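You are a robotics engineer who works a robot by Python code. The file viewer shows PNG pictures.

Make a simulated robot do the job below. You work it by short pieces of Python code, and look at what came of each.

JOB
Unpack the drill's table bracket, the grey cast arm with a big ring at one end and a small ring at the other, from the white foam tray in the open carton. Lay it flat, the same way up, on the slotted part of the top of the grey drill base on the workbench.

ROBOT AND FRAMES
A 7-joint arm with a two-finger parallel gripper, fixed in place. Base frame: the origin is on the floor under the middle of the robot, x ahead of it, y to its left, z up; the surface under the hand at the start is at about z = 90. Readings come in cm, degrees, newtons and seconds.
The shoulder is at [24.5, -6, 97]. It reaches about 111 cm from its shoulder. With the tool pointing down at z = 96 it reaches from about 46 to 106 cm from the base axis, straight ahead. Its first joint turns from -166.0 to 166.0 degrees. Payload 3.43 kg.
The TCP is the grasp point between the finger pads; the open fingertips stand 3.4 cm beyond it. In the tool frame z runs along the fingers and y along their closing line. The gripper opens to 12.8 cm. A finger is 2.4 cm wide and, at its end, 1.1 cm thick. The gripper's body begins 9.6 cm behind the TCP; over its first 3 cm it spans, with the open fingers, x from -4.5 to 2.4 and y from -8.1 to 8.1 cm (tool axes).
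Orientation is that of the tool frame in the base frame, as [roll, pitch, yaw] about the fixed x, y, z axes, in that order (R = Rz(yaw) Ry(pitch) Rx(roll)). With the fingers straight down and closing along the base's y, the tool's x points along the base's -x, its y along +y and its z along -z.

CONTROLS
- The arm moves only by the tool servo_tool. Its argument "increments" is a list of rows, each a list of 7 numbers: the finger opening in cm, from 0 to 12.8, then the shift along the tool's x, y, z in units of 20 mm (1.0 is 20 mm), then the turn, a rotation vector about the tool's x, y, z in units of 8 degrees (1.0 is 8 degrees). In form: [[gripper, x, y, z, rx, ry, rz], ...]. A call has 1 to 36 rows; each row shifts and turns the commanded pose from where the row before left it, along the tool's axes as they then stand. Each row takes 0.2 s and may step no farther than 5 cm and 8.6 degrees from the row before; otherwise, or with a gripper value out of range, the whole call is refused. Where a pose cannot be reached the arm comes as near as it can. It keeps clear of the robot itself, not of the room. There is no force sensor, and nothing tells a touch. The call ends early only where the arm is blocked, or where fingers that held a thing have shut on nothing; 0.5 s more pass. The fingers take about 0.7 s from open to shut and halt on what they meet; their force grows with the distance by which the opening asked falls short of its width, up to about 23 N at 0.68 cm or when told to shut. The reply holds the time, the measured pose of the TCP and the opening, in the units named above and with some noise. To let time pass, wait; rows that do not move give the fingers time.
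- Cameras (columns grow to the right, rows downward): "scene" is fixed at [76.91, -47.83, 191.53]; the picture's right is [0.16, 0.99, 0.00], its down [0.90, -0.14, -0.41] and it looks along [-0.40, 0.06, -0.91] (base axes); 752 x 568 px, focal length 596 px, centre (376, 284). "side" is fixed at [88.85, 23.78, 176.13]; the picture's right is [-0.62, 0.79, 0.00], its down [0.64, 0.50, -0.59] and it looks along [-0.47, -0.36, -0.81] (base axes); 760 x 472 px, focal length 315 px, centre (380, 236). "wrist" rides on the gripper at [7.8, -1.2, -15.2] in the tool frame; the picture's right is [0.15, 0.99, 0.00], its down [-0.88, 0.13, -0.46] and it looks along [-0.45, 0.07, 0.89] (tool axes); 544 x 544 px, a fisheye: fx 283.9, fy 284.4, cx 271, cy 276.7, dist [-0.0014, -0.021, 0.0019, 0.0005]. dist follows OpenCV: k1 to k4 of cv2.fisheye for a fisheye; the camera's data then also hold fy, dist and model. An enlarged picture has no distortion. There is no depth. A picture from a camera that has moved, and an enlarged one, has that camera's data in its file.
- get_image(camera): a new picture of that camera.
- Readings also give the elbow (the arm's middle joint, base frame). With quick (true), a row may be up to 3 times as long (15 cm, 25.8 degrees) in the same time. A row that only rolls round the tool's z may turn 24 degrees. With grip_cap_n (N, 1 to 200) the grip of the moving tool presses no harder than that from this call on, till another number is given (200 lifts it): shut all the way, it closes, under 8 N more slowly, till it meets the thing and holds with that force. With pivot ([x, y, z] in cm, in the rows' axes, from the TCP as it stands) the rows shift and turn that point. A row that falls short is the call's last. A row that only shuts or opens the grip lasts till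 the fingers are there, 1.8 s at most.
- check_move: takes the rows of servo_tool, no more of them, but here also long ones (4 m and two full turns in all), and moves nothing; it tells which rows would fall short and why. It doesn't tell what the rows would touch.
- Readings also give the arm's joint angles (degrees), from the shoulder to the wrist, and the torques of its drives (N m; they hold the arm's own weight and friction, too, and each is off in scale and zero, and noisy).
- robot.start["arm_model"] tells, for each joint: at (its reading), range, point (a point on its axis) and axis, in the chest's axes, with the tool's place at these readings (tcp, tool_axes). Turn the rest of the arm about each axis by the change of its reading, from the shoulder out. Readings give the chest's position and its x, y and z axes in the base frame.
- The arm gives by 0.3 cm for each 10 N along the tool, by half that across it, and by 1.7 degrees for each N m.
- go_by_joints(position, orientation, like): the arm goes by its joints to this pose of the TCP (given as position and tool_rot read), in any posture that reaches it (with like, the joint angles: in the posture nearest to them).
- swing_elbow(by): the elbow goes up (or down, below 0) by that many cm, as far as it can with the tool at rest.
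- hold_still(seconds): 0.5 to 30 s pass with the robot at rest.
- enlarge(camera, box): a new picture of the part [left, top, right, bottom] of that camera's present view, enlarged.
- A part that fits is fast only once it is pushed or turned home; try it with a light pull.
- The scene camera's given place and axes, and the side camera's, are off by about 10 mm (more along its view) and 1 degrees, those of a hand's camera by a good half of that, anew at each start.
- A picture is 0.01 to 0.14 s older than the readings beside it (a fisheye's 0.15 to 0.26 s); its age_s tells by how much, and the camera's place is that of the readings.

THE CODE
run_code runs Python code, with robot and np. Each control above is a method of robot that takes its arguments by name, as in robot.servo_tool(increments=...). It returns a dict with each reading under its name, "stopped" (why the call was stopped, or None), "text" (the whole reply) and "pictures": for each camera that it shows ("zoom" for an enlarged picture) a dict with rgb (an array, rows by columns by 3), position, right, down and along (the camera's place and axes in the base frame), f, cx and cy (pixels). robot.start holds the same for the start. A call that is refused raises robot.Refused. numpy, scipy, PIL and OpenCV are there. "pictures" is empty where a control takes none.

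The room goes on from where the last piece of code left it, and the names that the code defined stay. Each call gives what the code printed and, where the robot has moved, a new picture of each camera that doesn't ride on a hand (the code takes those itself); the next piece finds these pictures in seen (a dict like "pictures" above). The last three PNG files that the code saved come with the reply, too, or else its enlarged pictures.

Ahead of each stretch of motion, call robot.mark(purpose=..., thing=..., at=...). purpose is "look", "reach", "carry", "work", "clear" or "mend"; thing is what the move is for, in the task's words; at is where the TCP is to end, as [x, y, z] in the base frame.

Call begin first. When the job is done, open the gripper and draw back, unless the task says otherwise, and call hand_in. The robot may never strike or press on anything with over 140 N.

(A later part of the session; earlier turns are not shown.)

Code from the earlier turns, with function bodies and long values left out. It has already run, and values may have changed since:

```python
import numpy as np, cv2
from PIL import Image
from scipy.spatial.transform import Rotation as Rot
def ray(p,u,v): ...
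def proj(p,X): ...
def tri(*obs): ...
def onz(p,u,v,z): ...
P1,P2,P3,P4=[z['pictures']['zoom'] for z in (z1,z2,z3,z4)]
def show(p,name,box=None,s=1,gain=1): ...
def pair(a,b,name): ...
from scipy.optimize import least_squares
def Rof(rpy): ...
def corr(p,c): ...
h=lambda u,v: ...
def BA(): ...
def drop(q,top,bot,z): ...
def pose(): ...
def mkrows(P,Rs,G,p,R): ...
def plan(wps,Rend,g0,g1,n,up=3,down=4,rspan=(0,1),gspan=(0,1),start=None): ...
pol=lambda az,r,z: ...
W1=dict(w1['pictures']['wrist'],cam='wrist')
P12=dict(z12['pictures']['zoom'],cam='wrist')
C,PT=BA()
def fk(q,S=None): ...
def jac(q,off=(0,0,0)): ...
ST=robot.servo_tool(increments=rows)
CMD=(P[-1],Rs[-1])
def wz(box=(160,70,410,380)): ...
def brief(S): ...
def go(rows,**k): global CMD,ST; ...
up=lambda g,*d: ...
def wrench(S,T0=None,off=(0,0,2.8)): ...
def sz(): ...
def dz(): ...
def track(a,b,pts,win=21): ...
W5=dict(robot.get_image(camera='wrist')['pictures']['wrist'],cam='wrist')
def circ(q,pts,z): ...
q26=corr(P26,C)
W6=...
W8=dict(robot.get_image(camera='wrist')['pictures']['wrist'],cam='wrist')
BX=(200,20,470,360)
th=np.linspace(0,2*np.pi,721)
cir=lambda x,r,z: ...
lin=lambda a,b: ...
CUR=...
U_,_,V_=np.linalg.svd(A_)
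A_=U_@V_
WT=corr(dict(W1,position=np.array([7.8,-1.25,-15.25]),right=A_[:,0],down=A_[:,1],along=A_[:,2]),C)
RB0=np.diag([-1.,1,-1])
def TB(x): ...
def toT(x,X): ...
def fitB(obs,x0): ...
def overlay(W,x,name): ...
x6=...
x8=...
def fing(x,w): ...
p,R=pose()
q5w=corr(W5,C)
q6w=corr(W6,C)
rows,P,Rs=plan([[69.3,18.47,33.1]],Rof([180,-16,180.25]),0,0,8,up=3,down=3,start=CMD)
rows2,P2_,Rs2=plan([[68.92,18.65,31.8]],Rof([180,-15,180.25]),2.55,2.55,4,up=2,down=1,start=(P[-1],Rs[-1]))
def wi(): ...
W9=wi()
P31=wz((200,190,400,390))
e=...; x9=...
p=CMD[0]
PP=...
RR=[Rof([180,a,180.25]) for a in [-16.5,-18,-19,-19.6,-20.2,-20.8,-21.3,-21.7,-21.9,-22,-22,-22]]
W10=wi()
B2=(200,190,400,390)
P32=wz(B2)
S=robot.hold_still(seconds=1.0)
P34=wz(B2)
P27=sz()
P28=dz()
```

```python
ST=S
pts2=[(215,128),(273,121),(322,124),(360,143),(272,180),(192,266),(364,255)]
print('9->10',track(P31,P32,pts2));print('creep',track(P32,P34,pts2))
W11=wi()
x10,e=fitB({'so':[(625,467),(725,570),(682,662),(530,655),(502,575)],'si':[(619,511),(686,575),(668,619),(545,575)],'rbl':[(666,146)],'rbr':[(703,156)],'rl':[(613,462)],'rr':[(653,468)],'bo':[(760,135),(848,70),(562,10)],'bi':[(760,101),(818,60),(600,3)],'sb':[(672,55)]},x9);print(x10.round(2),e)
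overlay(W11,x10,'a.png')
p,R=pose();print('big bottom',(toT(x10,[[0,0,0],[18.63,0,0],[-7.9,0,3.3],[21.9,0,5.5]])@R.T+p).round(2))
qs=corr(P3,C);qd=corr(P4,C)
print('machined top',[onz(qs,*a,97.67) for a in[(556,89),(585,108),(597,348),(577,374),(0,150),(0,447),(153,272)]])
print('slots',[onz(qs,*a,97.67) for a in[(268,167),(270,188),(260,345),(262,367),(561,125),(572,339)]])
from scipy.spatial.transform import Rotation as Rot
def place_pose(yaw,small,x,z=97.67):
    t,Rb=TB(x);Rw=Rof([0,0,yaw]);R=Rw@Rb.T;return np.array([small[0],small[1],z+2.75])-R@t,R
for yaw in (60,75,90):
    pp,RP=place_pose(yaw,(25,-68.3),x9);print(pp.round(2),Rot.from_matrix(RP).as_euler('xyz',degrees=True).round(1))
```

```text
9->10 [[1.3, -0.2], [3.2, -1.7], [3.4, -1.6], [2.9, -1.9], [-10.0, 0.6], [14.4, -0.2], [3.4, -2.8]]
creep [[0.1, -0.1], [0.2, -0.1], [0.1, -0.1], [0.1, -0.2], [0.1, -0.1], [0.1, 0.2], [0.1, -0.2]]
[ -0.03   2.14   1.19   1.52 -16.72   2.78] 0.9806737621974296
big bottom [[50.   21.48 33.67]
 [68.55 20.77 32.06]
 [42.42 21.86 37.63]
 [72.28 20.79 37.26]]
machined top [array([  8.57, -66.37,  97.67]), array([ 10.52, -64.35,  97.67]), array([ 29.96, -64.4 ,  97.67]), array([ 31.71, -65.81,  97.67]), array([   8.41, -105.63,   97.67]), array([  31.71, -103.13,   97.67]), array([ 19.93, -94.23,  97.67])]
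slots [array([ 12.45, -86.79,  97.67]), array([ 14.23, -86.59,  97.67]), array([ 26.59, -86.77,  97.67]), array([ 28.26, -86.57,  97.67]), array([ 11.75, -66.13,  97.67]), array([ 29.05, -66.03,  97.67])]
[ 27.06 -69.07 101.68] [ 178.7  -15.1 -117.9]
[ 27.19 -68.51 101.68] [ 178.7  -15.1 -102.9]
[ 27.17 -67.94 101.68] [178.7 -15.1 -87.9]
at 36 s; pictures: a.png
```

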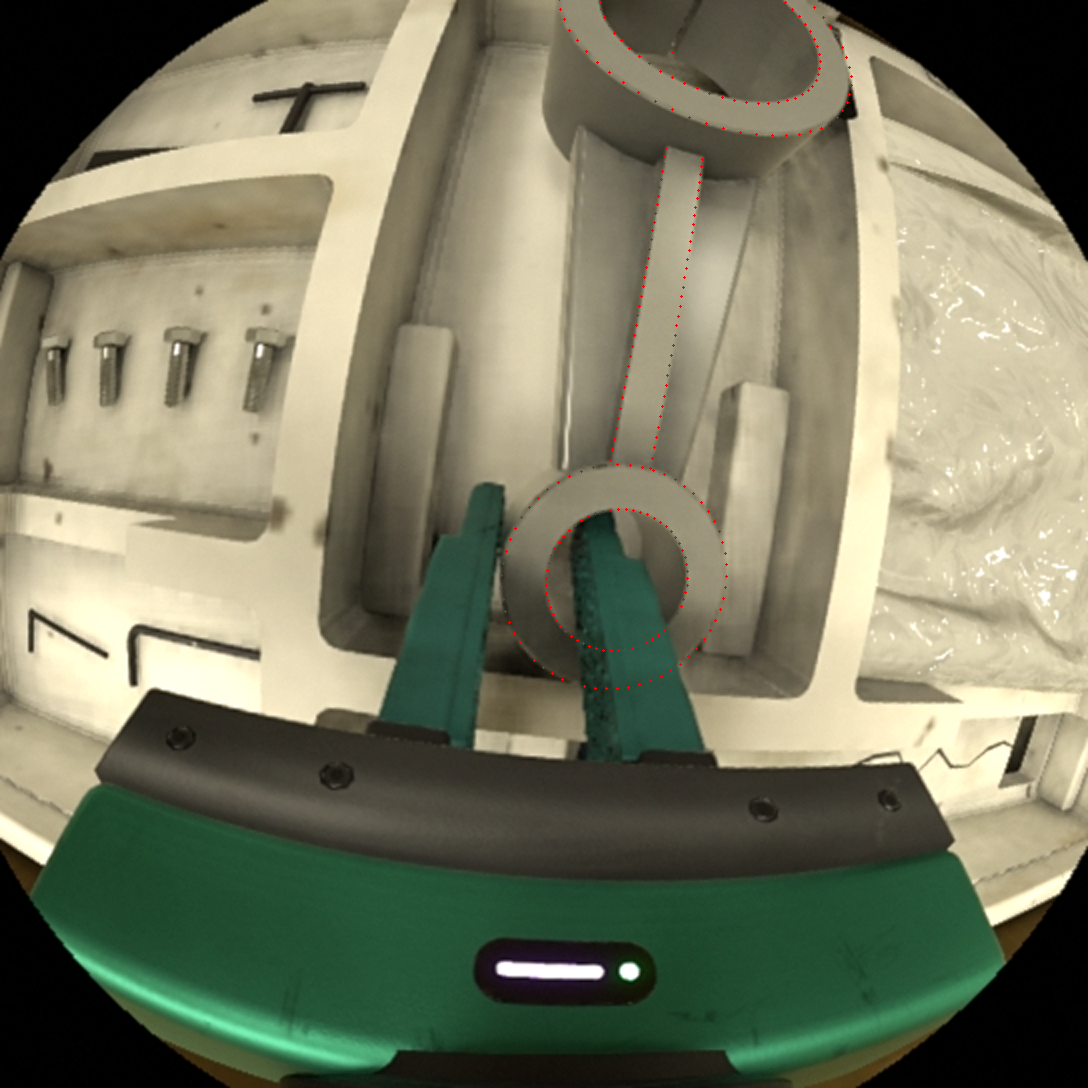

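```python
xc=x9.copy();xc[3:]=x10[3:]
pp,RP=place_pose(70,(24,-68.3),xc);print(pp,Rot.from_matrix(RP).as_euler('xyz',degrees=True))
R_mid=Rof([180,-21,188])
rA,PA,RA=plan([[68.9,18.6,42],[72.3,18,55],[74.8,15.5,68],[75,10,80]],R_mid,0,0,19,up=5,down=4,rspan=(.3,1),start=CMD)
hov=pp+[0,0,3]
rB,PB,RB=plan([[73,-6,94.5],[65,-26,105.5],[49,-49,110.5],[31.5,-65,108.5],hov],RP,0,0,34,up=4,down=6,rspan=(0,.95),start=(PA[-1],RA[-1]))
ext=np.array([[-7.9,0,3.3],[-6.5,7.4,3.3],[0,0,0],[18.63,0,0]])
for a,B in list(zip(PA,RA))[::2]+list(zip(PB,RB))[1::2]:
    X=toT(x10,ext)@B.T+a;print(a.round(1),'lug',X[0].round(1),'lever',X[1].round(1),'low',X[2:,2].min().round(1))
print(max(np.linalg.norm(r[1:4])*2 for r in rA),max(np.linalg.norm(r[1:4])*2 for r in rB))
PPP=list(PA[::2])+list(PB[1::2]);RRR=list(RA[::2])+list(RB[1::2])
ret=pp-RP[:,2]*14
print(robot.check_move(increments=mkrows(PPP+[pp,ret],RRR+[RP,RP],[0]*(len(PPP)+2),*CMD))['text'])
```

```text
[ 26.19280993 -68.63932603 101.64797817] [ 178.01280437  -16.67601813 -106.90986416]
[68.7 18.6 36.1] lug [41.9 21.9 38. ] lever [43.6 29.2 37.6] low 32.3
[68.7 18.6 38.7] lug [41.9 21.8 40.5] lever [43.6 29.2 40.1] low 34.8
[69.2 18.6 43.8] lug [42.4 21.8 45.6] lever [44.  29.1 45.2] low 39.9
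[70.8 18.4 50. ] lug [44.  21.6 51.8] lever [45.6 28.9 51.4] low 46.1
[72.6 17.9 56.1] lug [45.8 20.7 57.9] lever [47.3 28.  57.5] low 52.2
[74.  17.  62.3] lug [47.1 18.9 63.9] lever [48.4 26.3 63.5] low 58.4
[74.8 15.4 68.4] lug [47.9 16.2 69.9] lever [48.9 23.6 69.6] low 64.5
[75.1 12.9 74.3] lug [48.1 12.8 75.7] lever [48.9 20.3 75.3] low 70.4
[75.  10.7 78.6] lug [48.  10.3 80. ] lever [48.7 17.8 79.6] low 74.7
[75. 10. 80.] lug [48.   9.6 81.4] lever [48.7 17.1 81. ] low 76.1
[74.9  8.7 81.3] lug [47.9  8.2 82.7] lever [48.6 15.7 82.3] low 77.4
[74.6  4.8 85.1] lug [47.7  3.9 86.5] lever [48.2 11.4 86.1] low 81.3
[74.  -0.6 90.1] lug [47.1 -2.8 91.4] lever [47.3  4.7 91.1] low 86.2
[72.9 -6.2 94.7] lug [ 46.3 -10.3  95.9] lever [45.9 -2.8 95.6] low 90.8
[ 71.2 -12.1  98.7] lug [ 45.  -18.7  99.8] lever [ 43.9 -11.2  99.5] low 94.8
[ 68.8 -18.1 102.1] lug [ 43.5 -27.5 103. ] lever [ 41.6 -20.2 102.8] low 98.2
[ 65.9 -24.2 104.8] lug [ 41.8 -36.5 105.6] lever [ 39.2 -29.5 105.5] low 101.0
[ 62.5 -30.4 107. ] lug [ 40.1 -45.5 107.5] lever [ 36.6 -38.9 107.4] low 103.1
[ 58.7 -36.5 108.5] lug [ 38.3 -54.2 108.8] lever [ 34.  -48.  108.8] low 104.7
[ 54.5 -42.4 109.6] lug [ 36.3 -62.3 109.7] lever [ 31.3 -56.7 109.7] low 105.8
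[ 49.9 -48.  110.4] lug [ 33.8 -69.7 110.3] lever [ 28.3 -64.6 110.3] low 106.6
[ 44.9 -53.3 111. ] lug [ 30.8 -76.4 110.7] lever [ 24.9 -71.8 110.7] low 107.1
[ 39.6 -58.4 110.9] lug [ 27.1 -82.4 110.5] lever [ 20.9 -78.2 110.5] low 107.1
[ 34.1 -63.  109.7] lug [ 22.6 -87.5 109.2] lever [ 16.2 -83.6 109.2] low 105.9
[ 29.6 -66.3 107.3] lug [ 18.4 -90.9 106.8] lever [ 11.9 -87.1 106.8] low 103.5
[ 27.  -68.1 105.3] lug [ 15.8 -92.7 104.8] lever [  9.3 -88.8 104.8] low 101.5
[ 26.2 -68.6 104.6] lug [ 15.  -93.2 104.1] lever [  8.5 -89.4 104.1] low 100.8
3.201798914758903 3.6646065319149725
every row is in reach
at 36 s; pictures: scene, side
```

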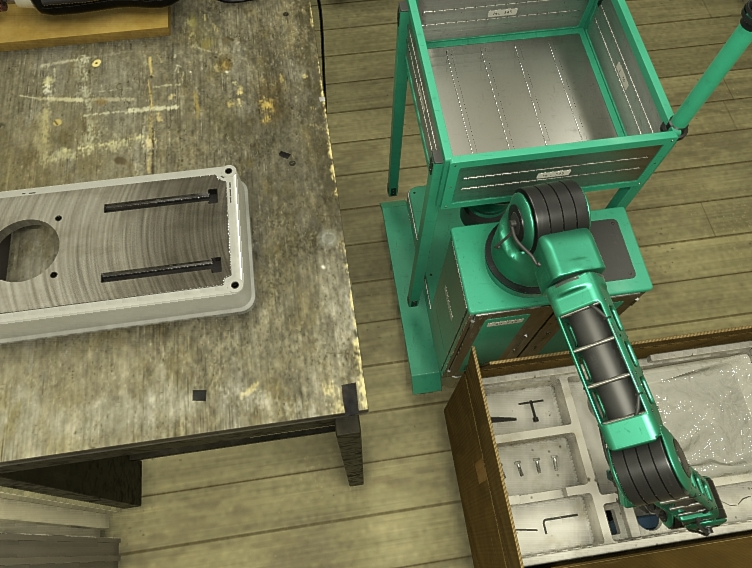

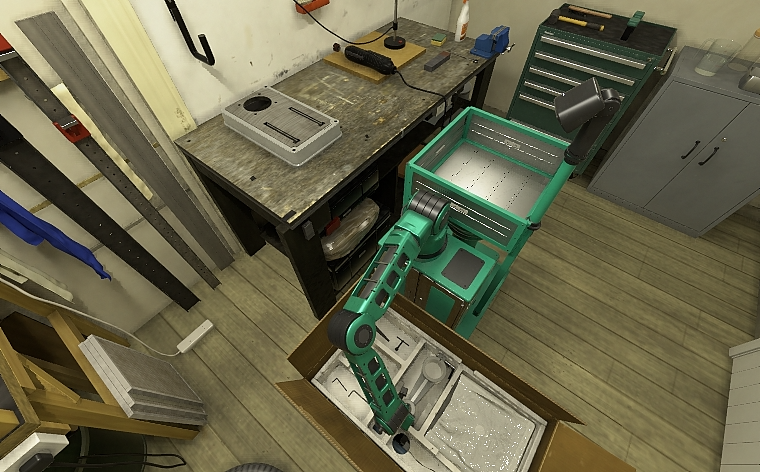

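```python
rA,PA,RA=plan([[69.1,18.6,42],[73,18,55],[75.6,15.5,68],[75.5,10,80]],R_mid,0,0,19,up=5,down=4,rspan=(.3,1),start=CMD)
robot.mark(purpose='carry',thing='table bracket',at=[float(v) for v in pp])
go(rA);print(ST['joint angles'],CMD[0])
P36=wz(B2);print('slip',track(P34,P36,pts2))
W12=wi();overlay(W12,x10,'a.png')
```

```text
41.0 [75.85, 9.88, 80.22] [178.9, -20.1, -171.9] 2.51 [0.0, -48.6, 7.01, -9.99, 0.22, 3.94, -0.26] None
[8.9, 43.8, 44.5, 98.7, 43.0, 58.9, -11.9] [75.5 10.  80. ]
slip [[0.7, -0.2], [-6.4, -3.2], [0.8, -0.1], [0.4, 0.1], [0.2, -0.1], [-12.2, -4.8], [0.1, -2.2]]
at 41 s; pictures: scene, side, a.png
```

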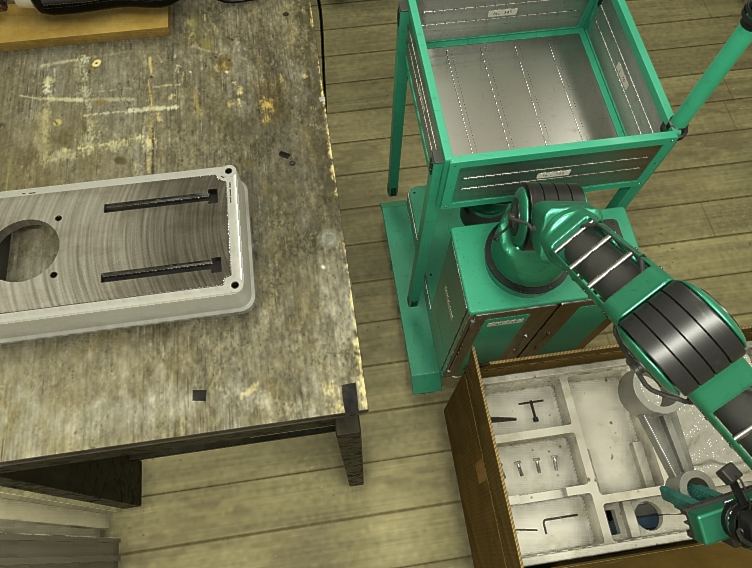

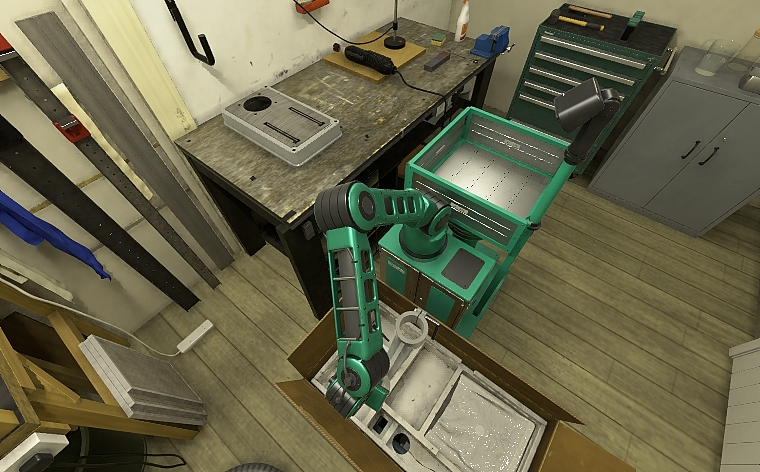

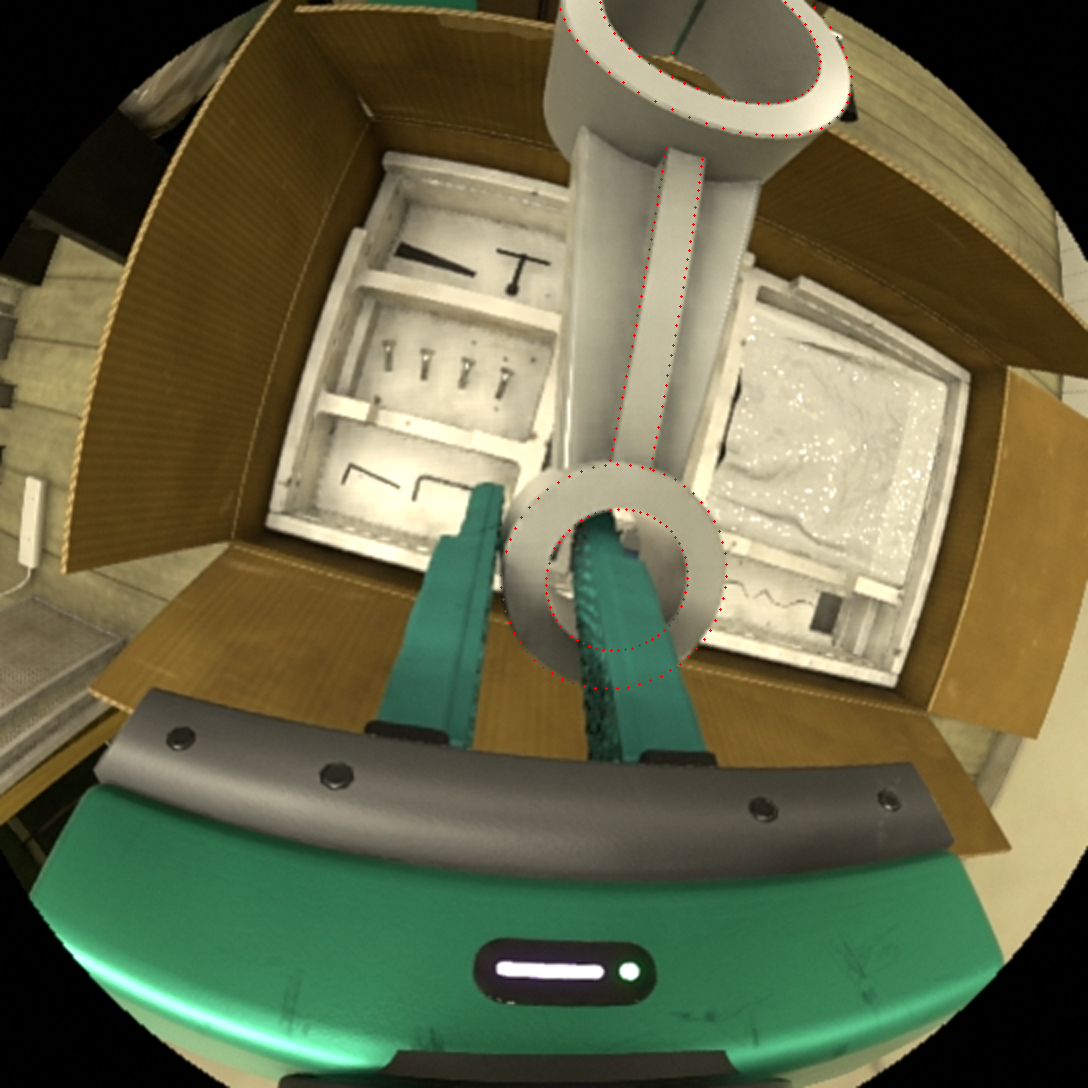

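```python
rB,PB,RB=plan([[73.3,-6,94.5],[65,-26,105.5],[49,-49,110.5],[31.5,-65,108.5],hov],RP,0,0,34,up=4,down=6,rspan=(0,.95),start=CMD)
ck=robot.check_move(increments=rB)['text'];print(ck)
if 'every row is in reach' in ck:
    robot.mark(purpose='carry',thing='table bracket',at=[float(v) for v in pp])
    go(rB);print(ST['joint angles'],CMD[0])
    W13=wi();overlay(W13,x10,'a.png')
    def sb(): return dict(robot.enlarge(camera='scene',box=[0,120,280,340])['pictures']['zoom'],cam='scene')
    def db(): return dict(robot.enlarge(camera='side',box=[210,75,355,175])['pictures']['zoom'],cam='side')
    P37=sb();P38=db();pair(P37,P38,'b.png')
    p,R=pose();print((toT(xc,[[-5.05,0,0],[0,5.05,0],[0,-5.05,0],[0,0,0],[18.63,0,0],[21.87,0,0]])@R.T+p).round(2))
```

```text
every row is in reach
49.3 [26.25, -68.57, 104.42] [177.0, -15.7, -106.5] 2.79 [-0.14, -49.41, -2.8, -24.71, 2.12, -2.79, -0.19] None
[66.6, 18.2, -26.6, 93.9, -3.3, 55.2, -161.0] [ 26.19280993 -68.63932603 104.64797817]
[[ 15.96 -90.42 100.1 ]
 [ 12.93 -83.95 100.27]
 [ 22.43 -87.38 100.09]
 [ 17.68 -85.67 100.18]
 [ 24.01 -68.15 100.48]
 [ 25.11 -65.11 100.53]]
at 49 s; pictures: scene, side, a.png, b.png
```

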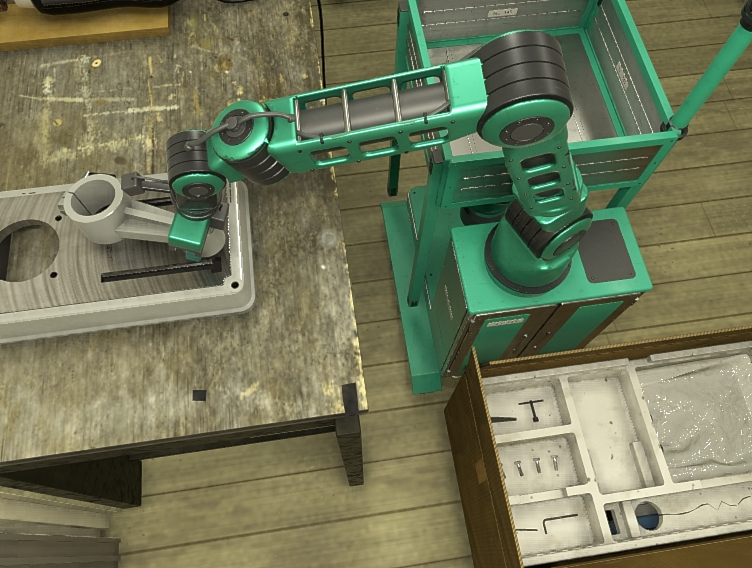

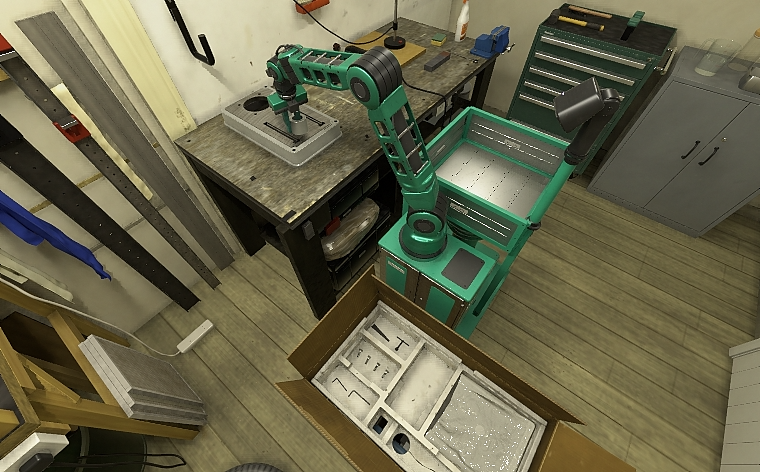

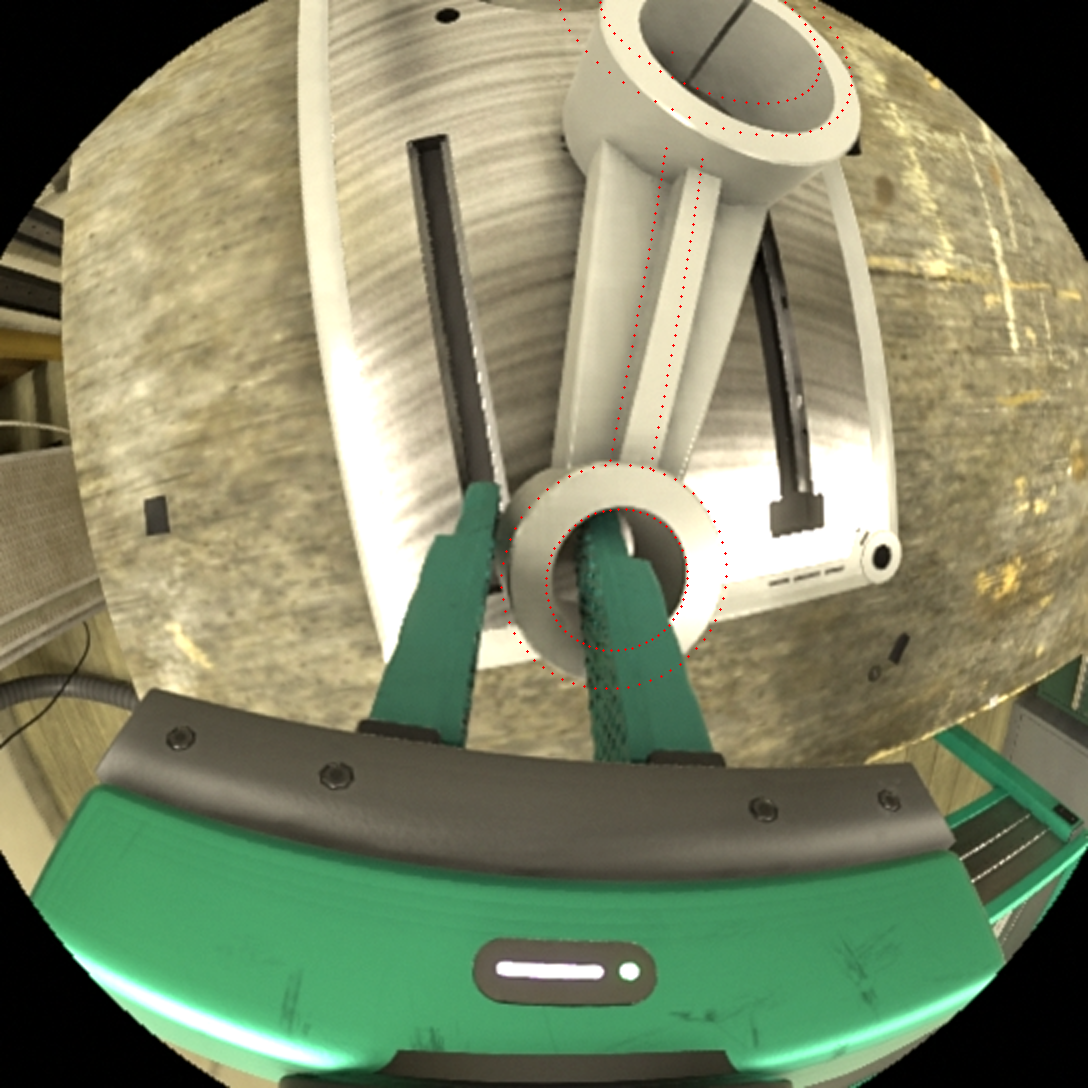

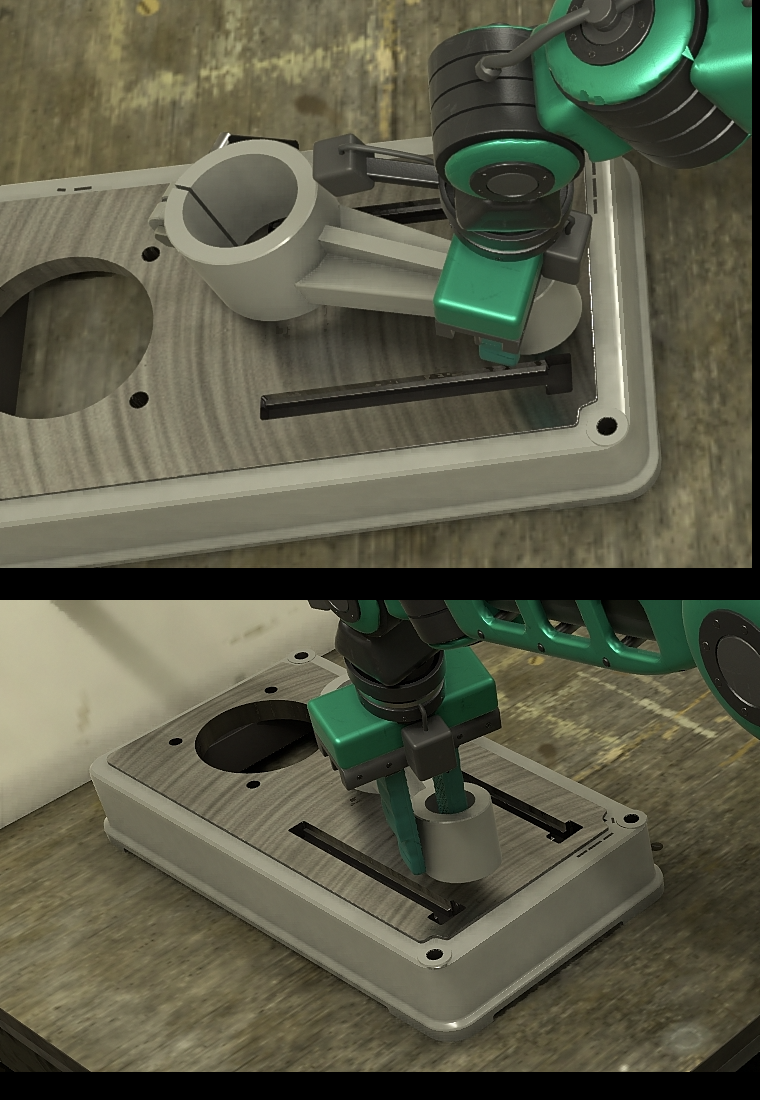

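```python
x13,e=fitB({'so':[(630,466),(727,575),(684,665),(540,655),(511,570)],'si':[(622,509),(688,577),(672,619),(551,573)],'rbl':[(690,165)],'rbr':[(722,179)],'rl':[(621,462)],'rr':[(659,469)],'bo':[(780,164),(859,105),(602,15)],'bi':[(780,133),(834,95),(639,18)],'sb':[(686,87)]},x10);print(x13.round(2),e)
overlay(W13,x13,'a.png');fing(x13,2.79)
p,R=pose();t,Rb=TB(x13);print('bracket rpy',Rot.from_matrix(R@Rb).as_euler('xyz',degrees=True))
print((toT(x13,[[-5.05,0,0],[0,5.05,0],[0,-5.05,0],[0,0,0],[18.63,0,0],[21.87,0,0]])@R.T+p).round(2))
for n,a in [('outer rear back',[-1.2,-2.5,3.4]),('outer rear pad',[-1.2,-1.4,3.4]),('inner rear pad',[-1.2,1.4,3.4])]:
    print(n,(Rb.T@(np.array(a)-t))[2]+2.75)
q13w=corr(W13,C)
print(tri((q13w,*h(882,557)),(corr(P3,C),590,79)),tri((q13w,*h(447,15)),(corr(P3,C),139,348)))
def ov2(P,x,p,R):
    im=P['rgb'].copy()
    for k,c in list(CUR.items())+[('b',cir(0,5.05,0)),('s',cir(18.63,3.24,0))]:
        for u,v in proj(corr(P,C),toT(x,c)@R.T+p)[::20]: cv2.circle(im,(int(round(u)),int(round(v))),1,(255,0,0),-1)
    return {'rgb':im}
pair(ov2(P37,x13,p,R),ov2(P38,x13,p,R),'b.png')
```

```text
[ -0.14   2.13   1.19   4.93 -20.5    7.14] 1.2779382600374927
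tip front pad r 2.1 height 1.07 [-1.95 -0.77]
tip front back r 2.09 height 1.18 [-2.07  0.32]
rear pad r 2.41 [ 2.28 -0.79]
rear back r 2.22 [2.03 0.9 ]
bracket rpy [-2.68444369 -4.79614379 66.30709092]
[[ 14.84 -89.55  98.63]
 [ 12.25 -82.9   98.82]
 [ 21.47 -86.99  99.29]
 [ 16.86 -84.94  99.05]
 [ 24.32 -67.94 100.61]
 [ 25.62 -64.99 100.88]]
outer rear back -0.1684693079466597
outer rear pad -0.05197102437924972
inner rear pad 0.24457006106506718
(array([  7.67, -63.97,  97.24]), [0.03, 0.03]) (array([ 25.57, -94.87,  97.62]), [0.1, 0.1])
at 49 s; pictures: a.png, b.png
```

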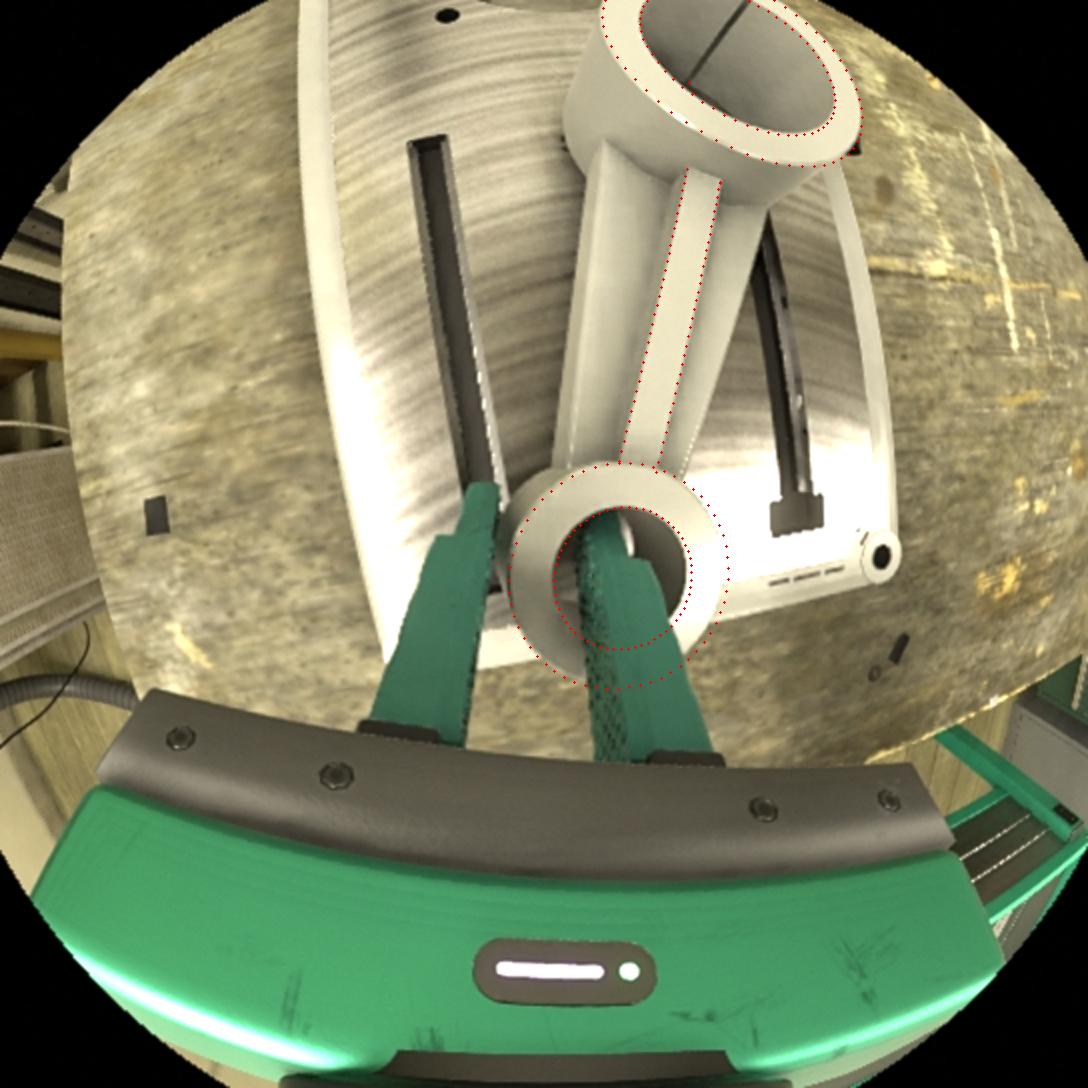

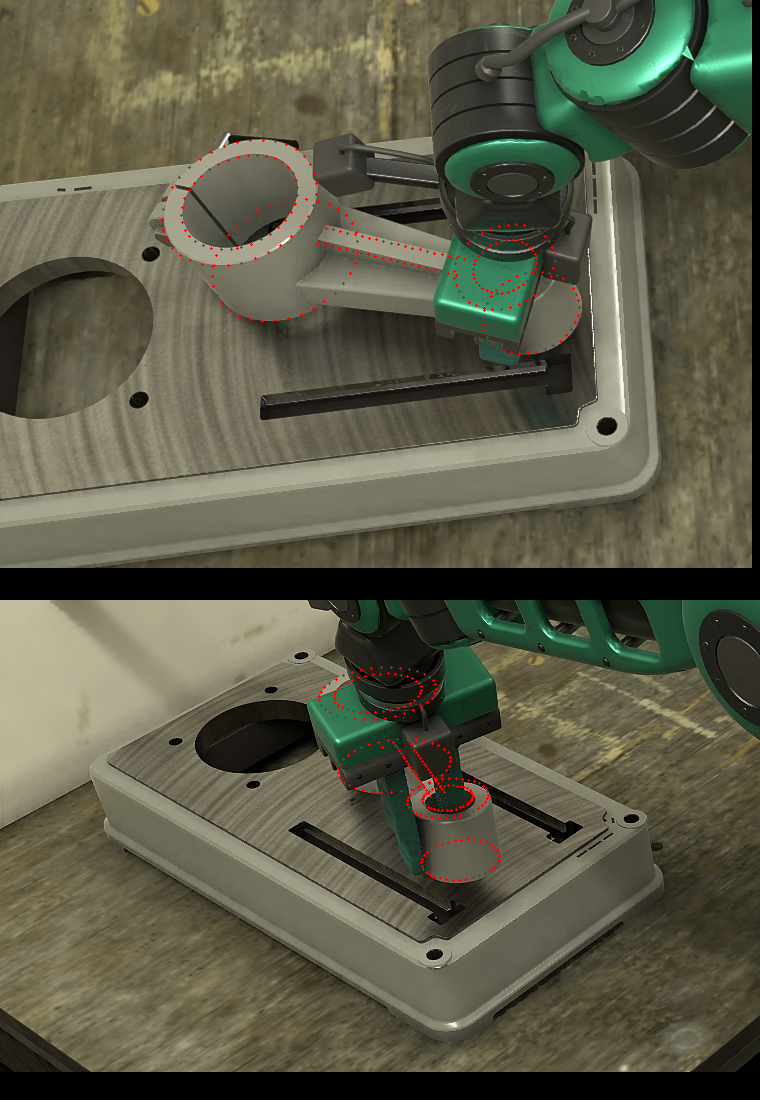

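```python
RL=Rof([179.2,-14,-107.2]);pl=CMD[0]+[-.1,-.15,-3.0]
rows,P,Rs=plan([pl],RL,0,0,8,up=2,down=3,rspan=(.4,1),start=CMD)
robot.mark(purpose='carry',thing='table bracket',at=[float(v) for v in pl])
go(rows);print(ST['joint angles'],CMD[0])
W14=wi();show(W14,'a.png',s=2,gain=1.1)
P37=sb();P38=db();pair(P37,P38,'b.png')
```

```text
51.2 [26.11, -69.11, 102.23] [179.4, -13.5, -107.7] 2.15 [-1.42, -35.38, -0.34, -12.91, -0.49, -0.23, -0.34] None
[70.4, 20.3, -24.9, 93.6, -9.0, 54.6, -157.2] [ 26.09280993 -68.78932603 101.64797817]
at 51 s; pictures: scene, side, a.png, b.png
```

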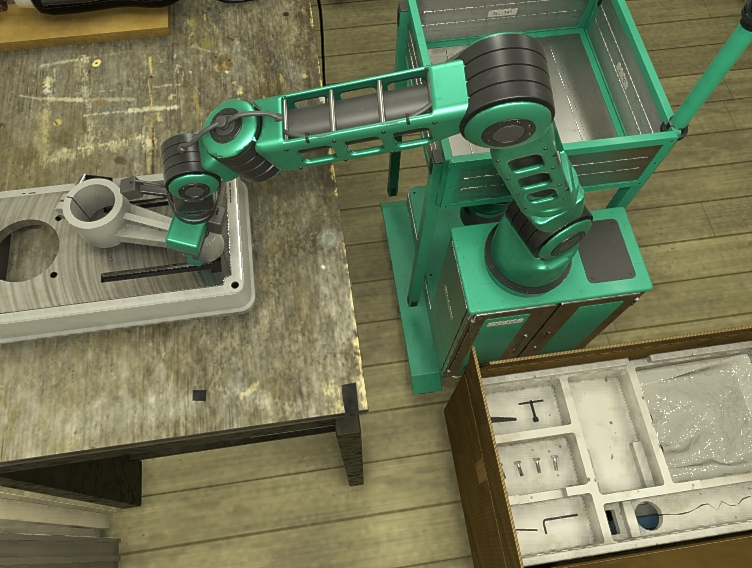

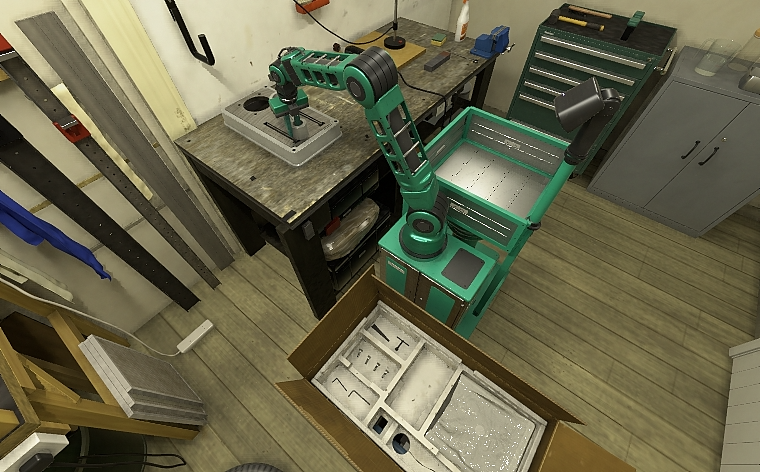

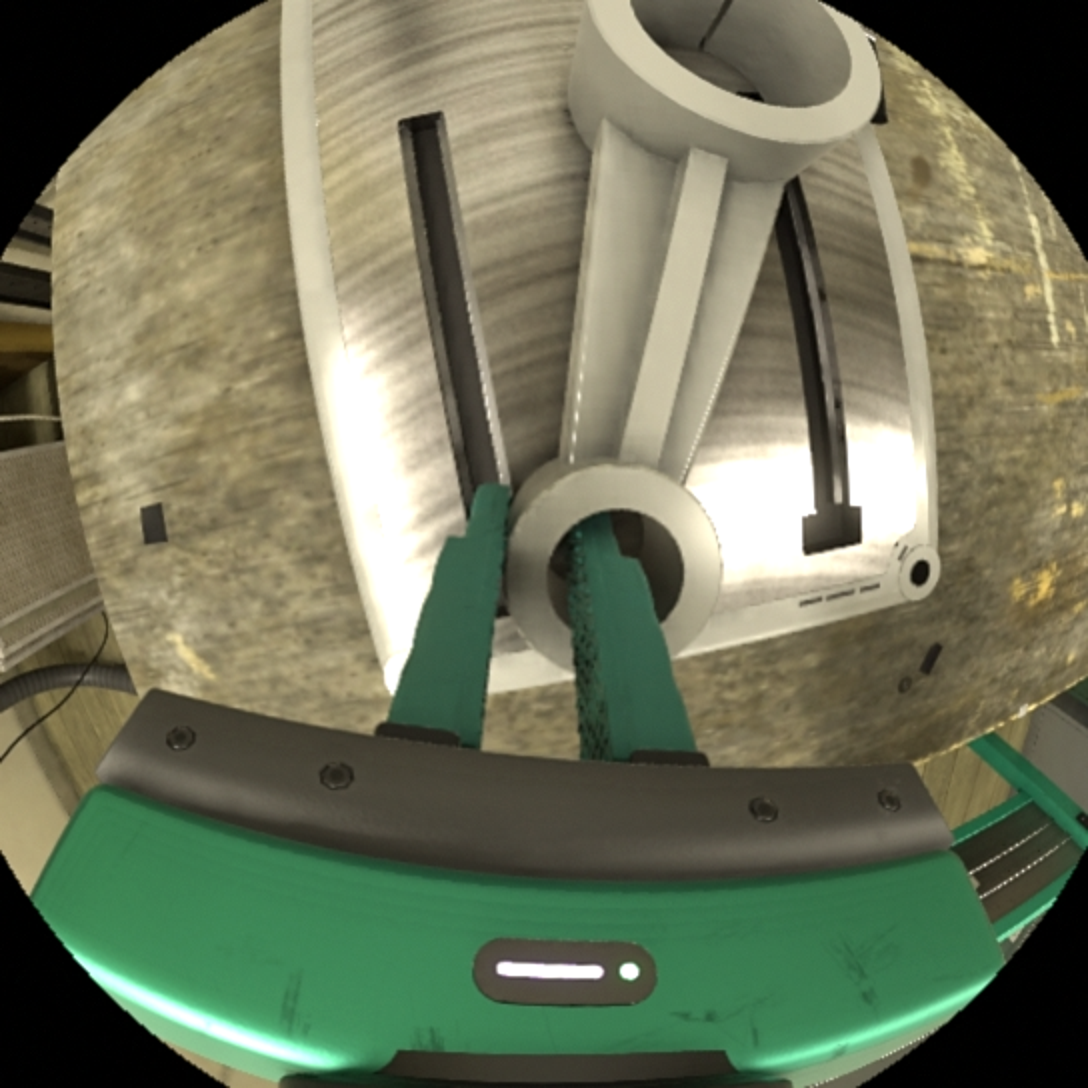

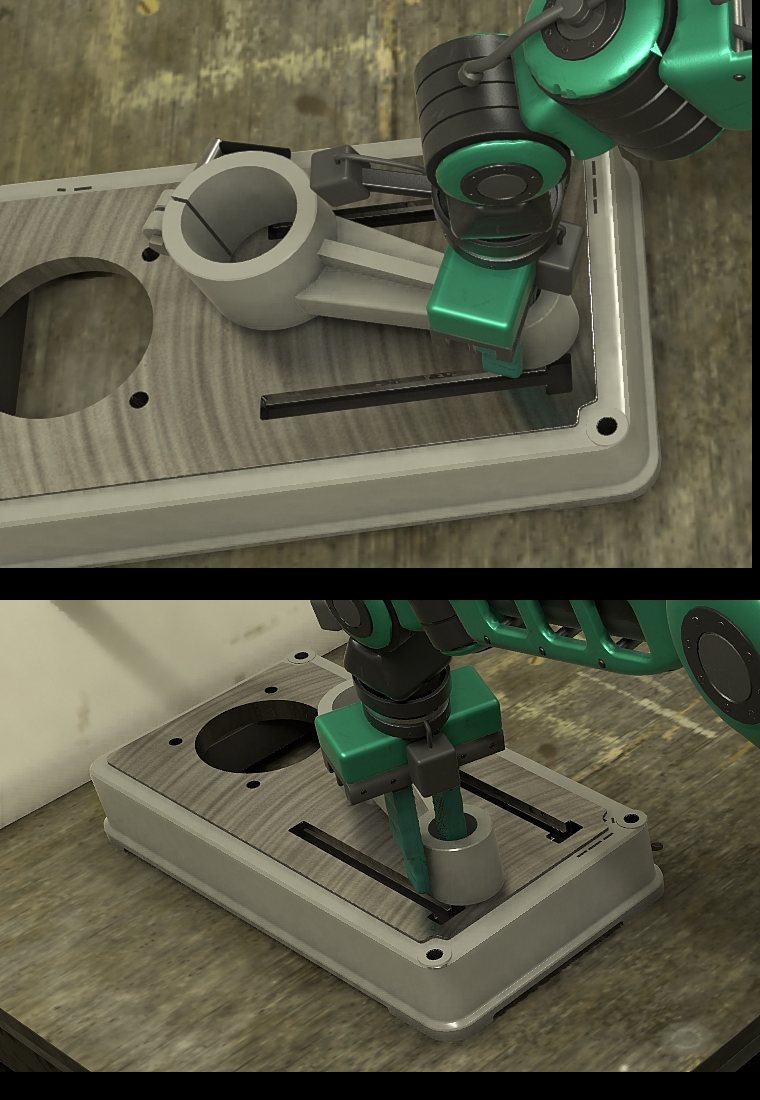

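```python
W15=wi();P39=sb();P40=db()
x14,e=fitB({'so':[(622,464),(722,570),(678,656),(535,650),(508,565)],'si':[(620,510),(684,572),(665,618),(548,572)],'rbl':[(691,146)],'rbr':[(728,159)],'rl':[(618,459)],'rr':[(657,467)],'bo':[(790,143),(881,85),(590,5)],'bi':[(790,107),(852,62),(633,3)],'sb':[(699,51)]},x13);print(x14.round(2),e)
p,R=pose();t,Rb=TB(x14);print('bracket rpy',Rot.from_matrix(R@Rb).as_euler('xyz',degrees=True))
print((toT(x14,[[-5.05,0,0],[0,5.05,0],[0,-5.05,0],[0,0,0],[18.63,0,0],[21.87,0,0]])@R.T+p).round(2))
print(W14['position'],W15['position'],track(P38,P40,[(490,295),(465,240),(430,170),(434,354)]))
overlay(W15,x14,'a.png');show(P40,'b.png',box=(330,170,600,380),s=4)
```

```text
[ 1.000e-02  2.240e+00  1.660e+00  9.000e-01 -1.357e+01  5.290e+00] 1.0111125586463676
bracket rpy [-0.92624503 -0.09501455 67.02027463]
[[ 14.64 -90.61  97.86]
 [ 11.96 -83.99  97.78]
 [ 21.26 -87.93  97.95]
 [ 16.61 -85.96  97.86]
 [ 23.89 -68.81  97.89]
 [ 25.15 -65.83  97.9 ]]
[ 26.06 -73.52 118.86] [ 26.06 -73.52 118.86] [[0.1, -0.1], [0.1, -0.1], [0.1, 0.1], [0.1, -0.1]]
at 51 s; pictures: a.png, b.png
```

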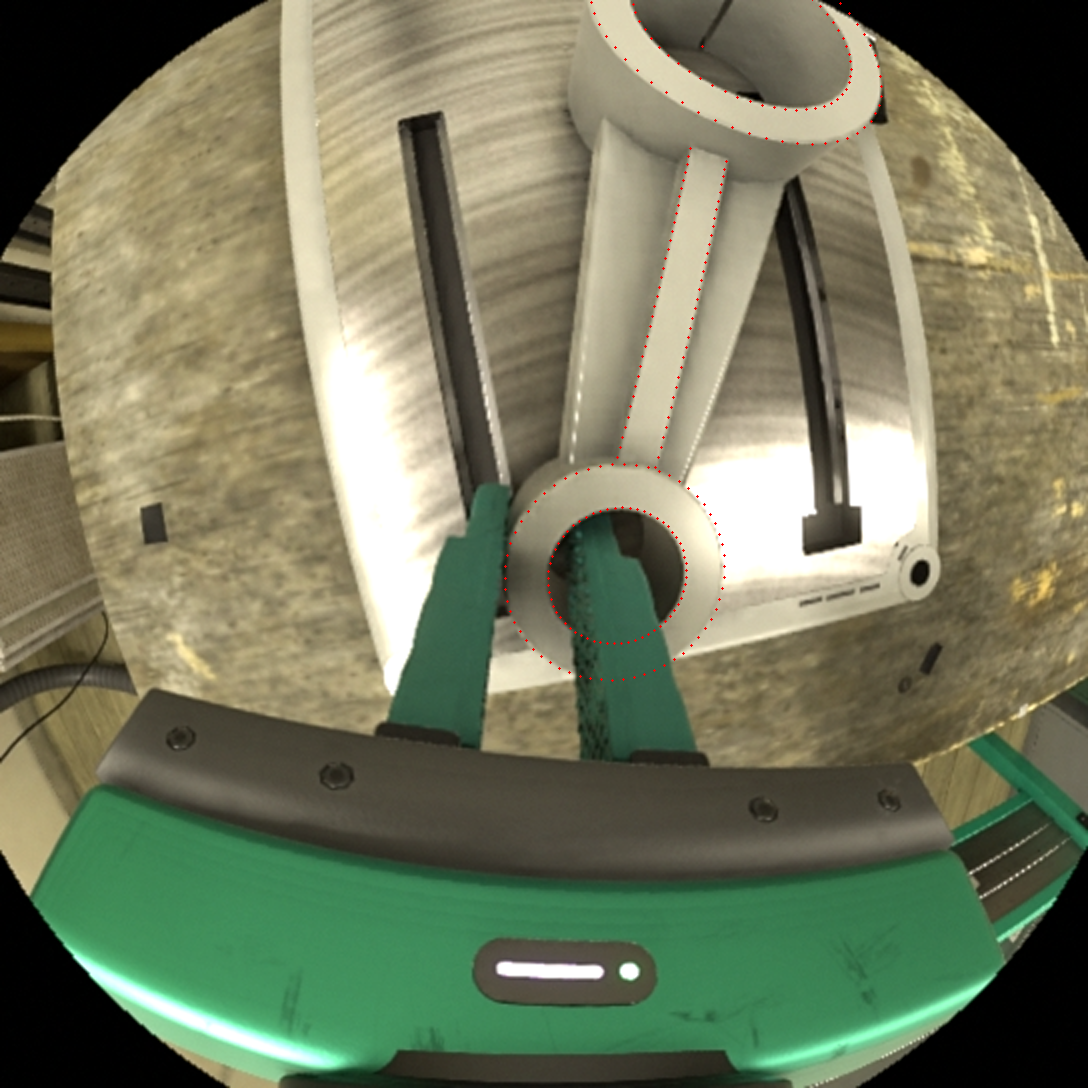

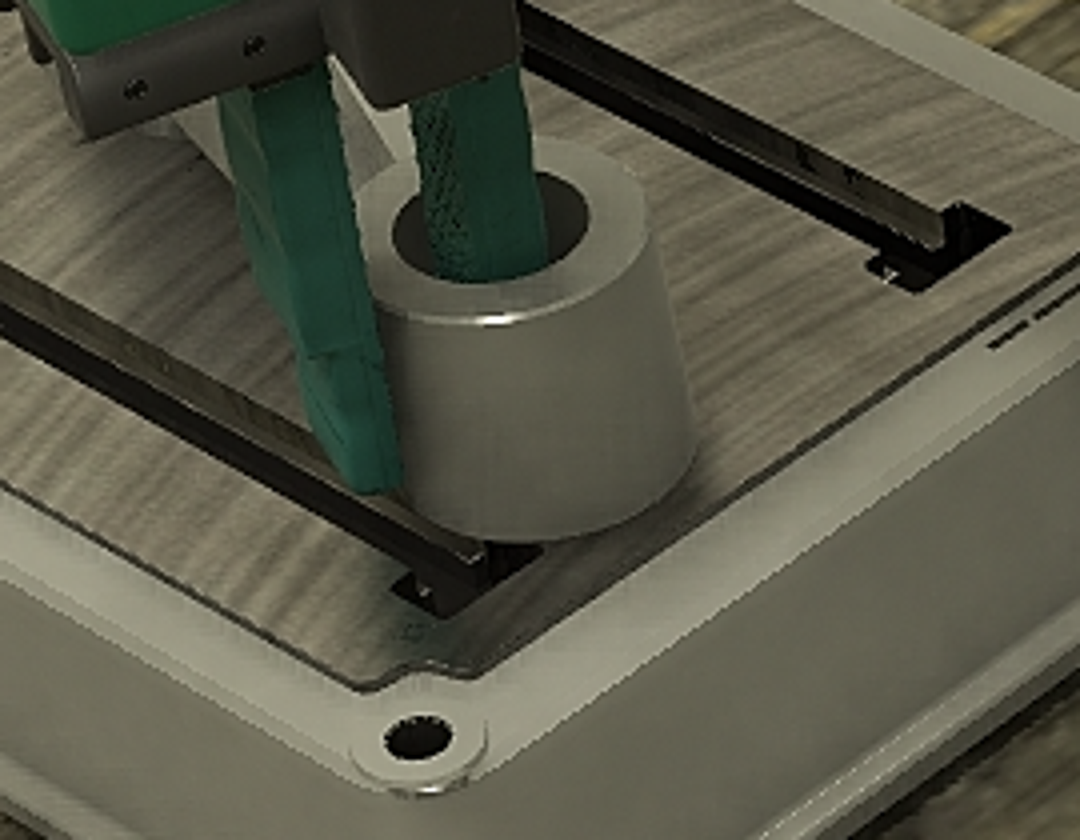

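```python
robot.mark(purpose='clear',thing='table bracket',at=[26,-60,121])
Rz=lambda a:Rof([180,a,-107.2])
PP=[CMD[0],CMD[0],np.array([26.04,-68.95,101.8]),np.array([26.0,-69.15,102.1]),np.array([25.98,-69.25,103.0]),np.array([25.96,-69.33,104.6]),np.array([25.96,-69.38,106.8]),np.array([25.96,-69.3,109.6]),np.array([26,-68.3,112.8]),np.array([26,-66.2,115.8]),np.array([26,-63.4,118.4]),np.array([26,-61.1,120.2]),np.array([26,-60,121.])]
RR=[RL,RL,Rz(-11),Rz(-7),Rz(-4),Rz(-2),Rz(-1),Rz(0)]+[Rz(0)]*5
GG=[2.8]*8+[6,10,12.8,12.8,12.8]
rows=mkrows(PP,RR,GG,*CMD);rows[0]=[2.8,0,0,0,0,0,0];rows.pop(1)
ck=robot.check_move(increments=rows)['text'];print(ck)
if 'every row is in reach' in ck:
    go(rows)
    P41=sb();P42=db();pair(P41,P42,'a.png')
    W16=wi();show(W16,'b.png',s=2,gain=1.1)
    P43=dict(robot.enlarge(camera='scene',box=[420,300,752,568])['pictures']['zoom'],cam='scene');P44=dict(robot.enlarge(camera='side',box=[265,240,640,472])['pictures']['zoom'],cam='side');pair(P43,P44,'c.png')
    print('bracket moved px',track(P39,P41,[(180,200),(322,250),(218,143),(607,426)]))
```

```text
every row is in reach
55.3 [26.04, -60.23, 120.85] [179.9, 0.0, -107.2] 12.8 [0.25, -27.95, 1.07, -12.39, 0.0, -0.02, -0.14] None
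bracket moved px [[0.1, 0.3], [0.4, -0.2], [-0.3, 0.3], [0.1, -0.1]]
at 55 s; pictures: scene, side, a.png, b.png, c.png
```

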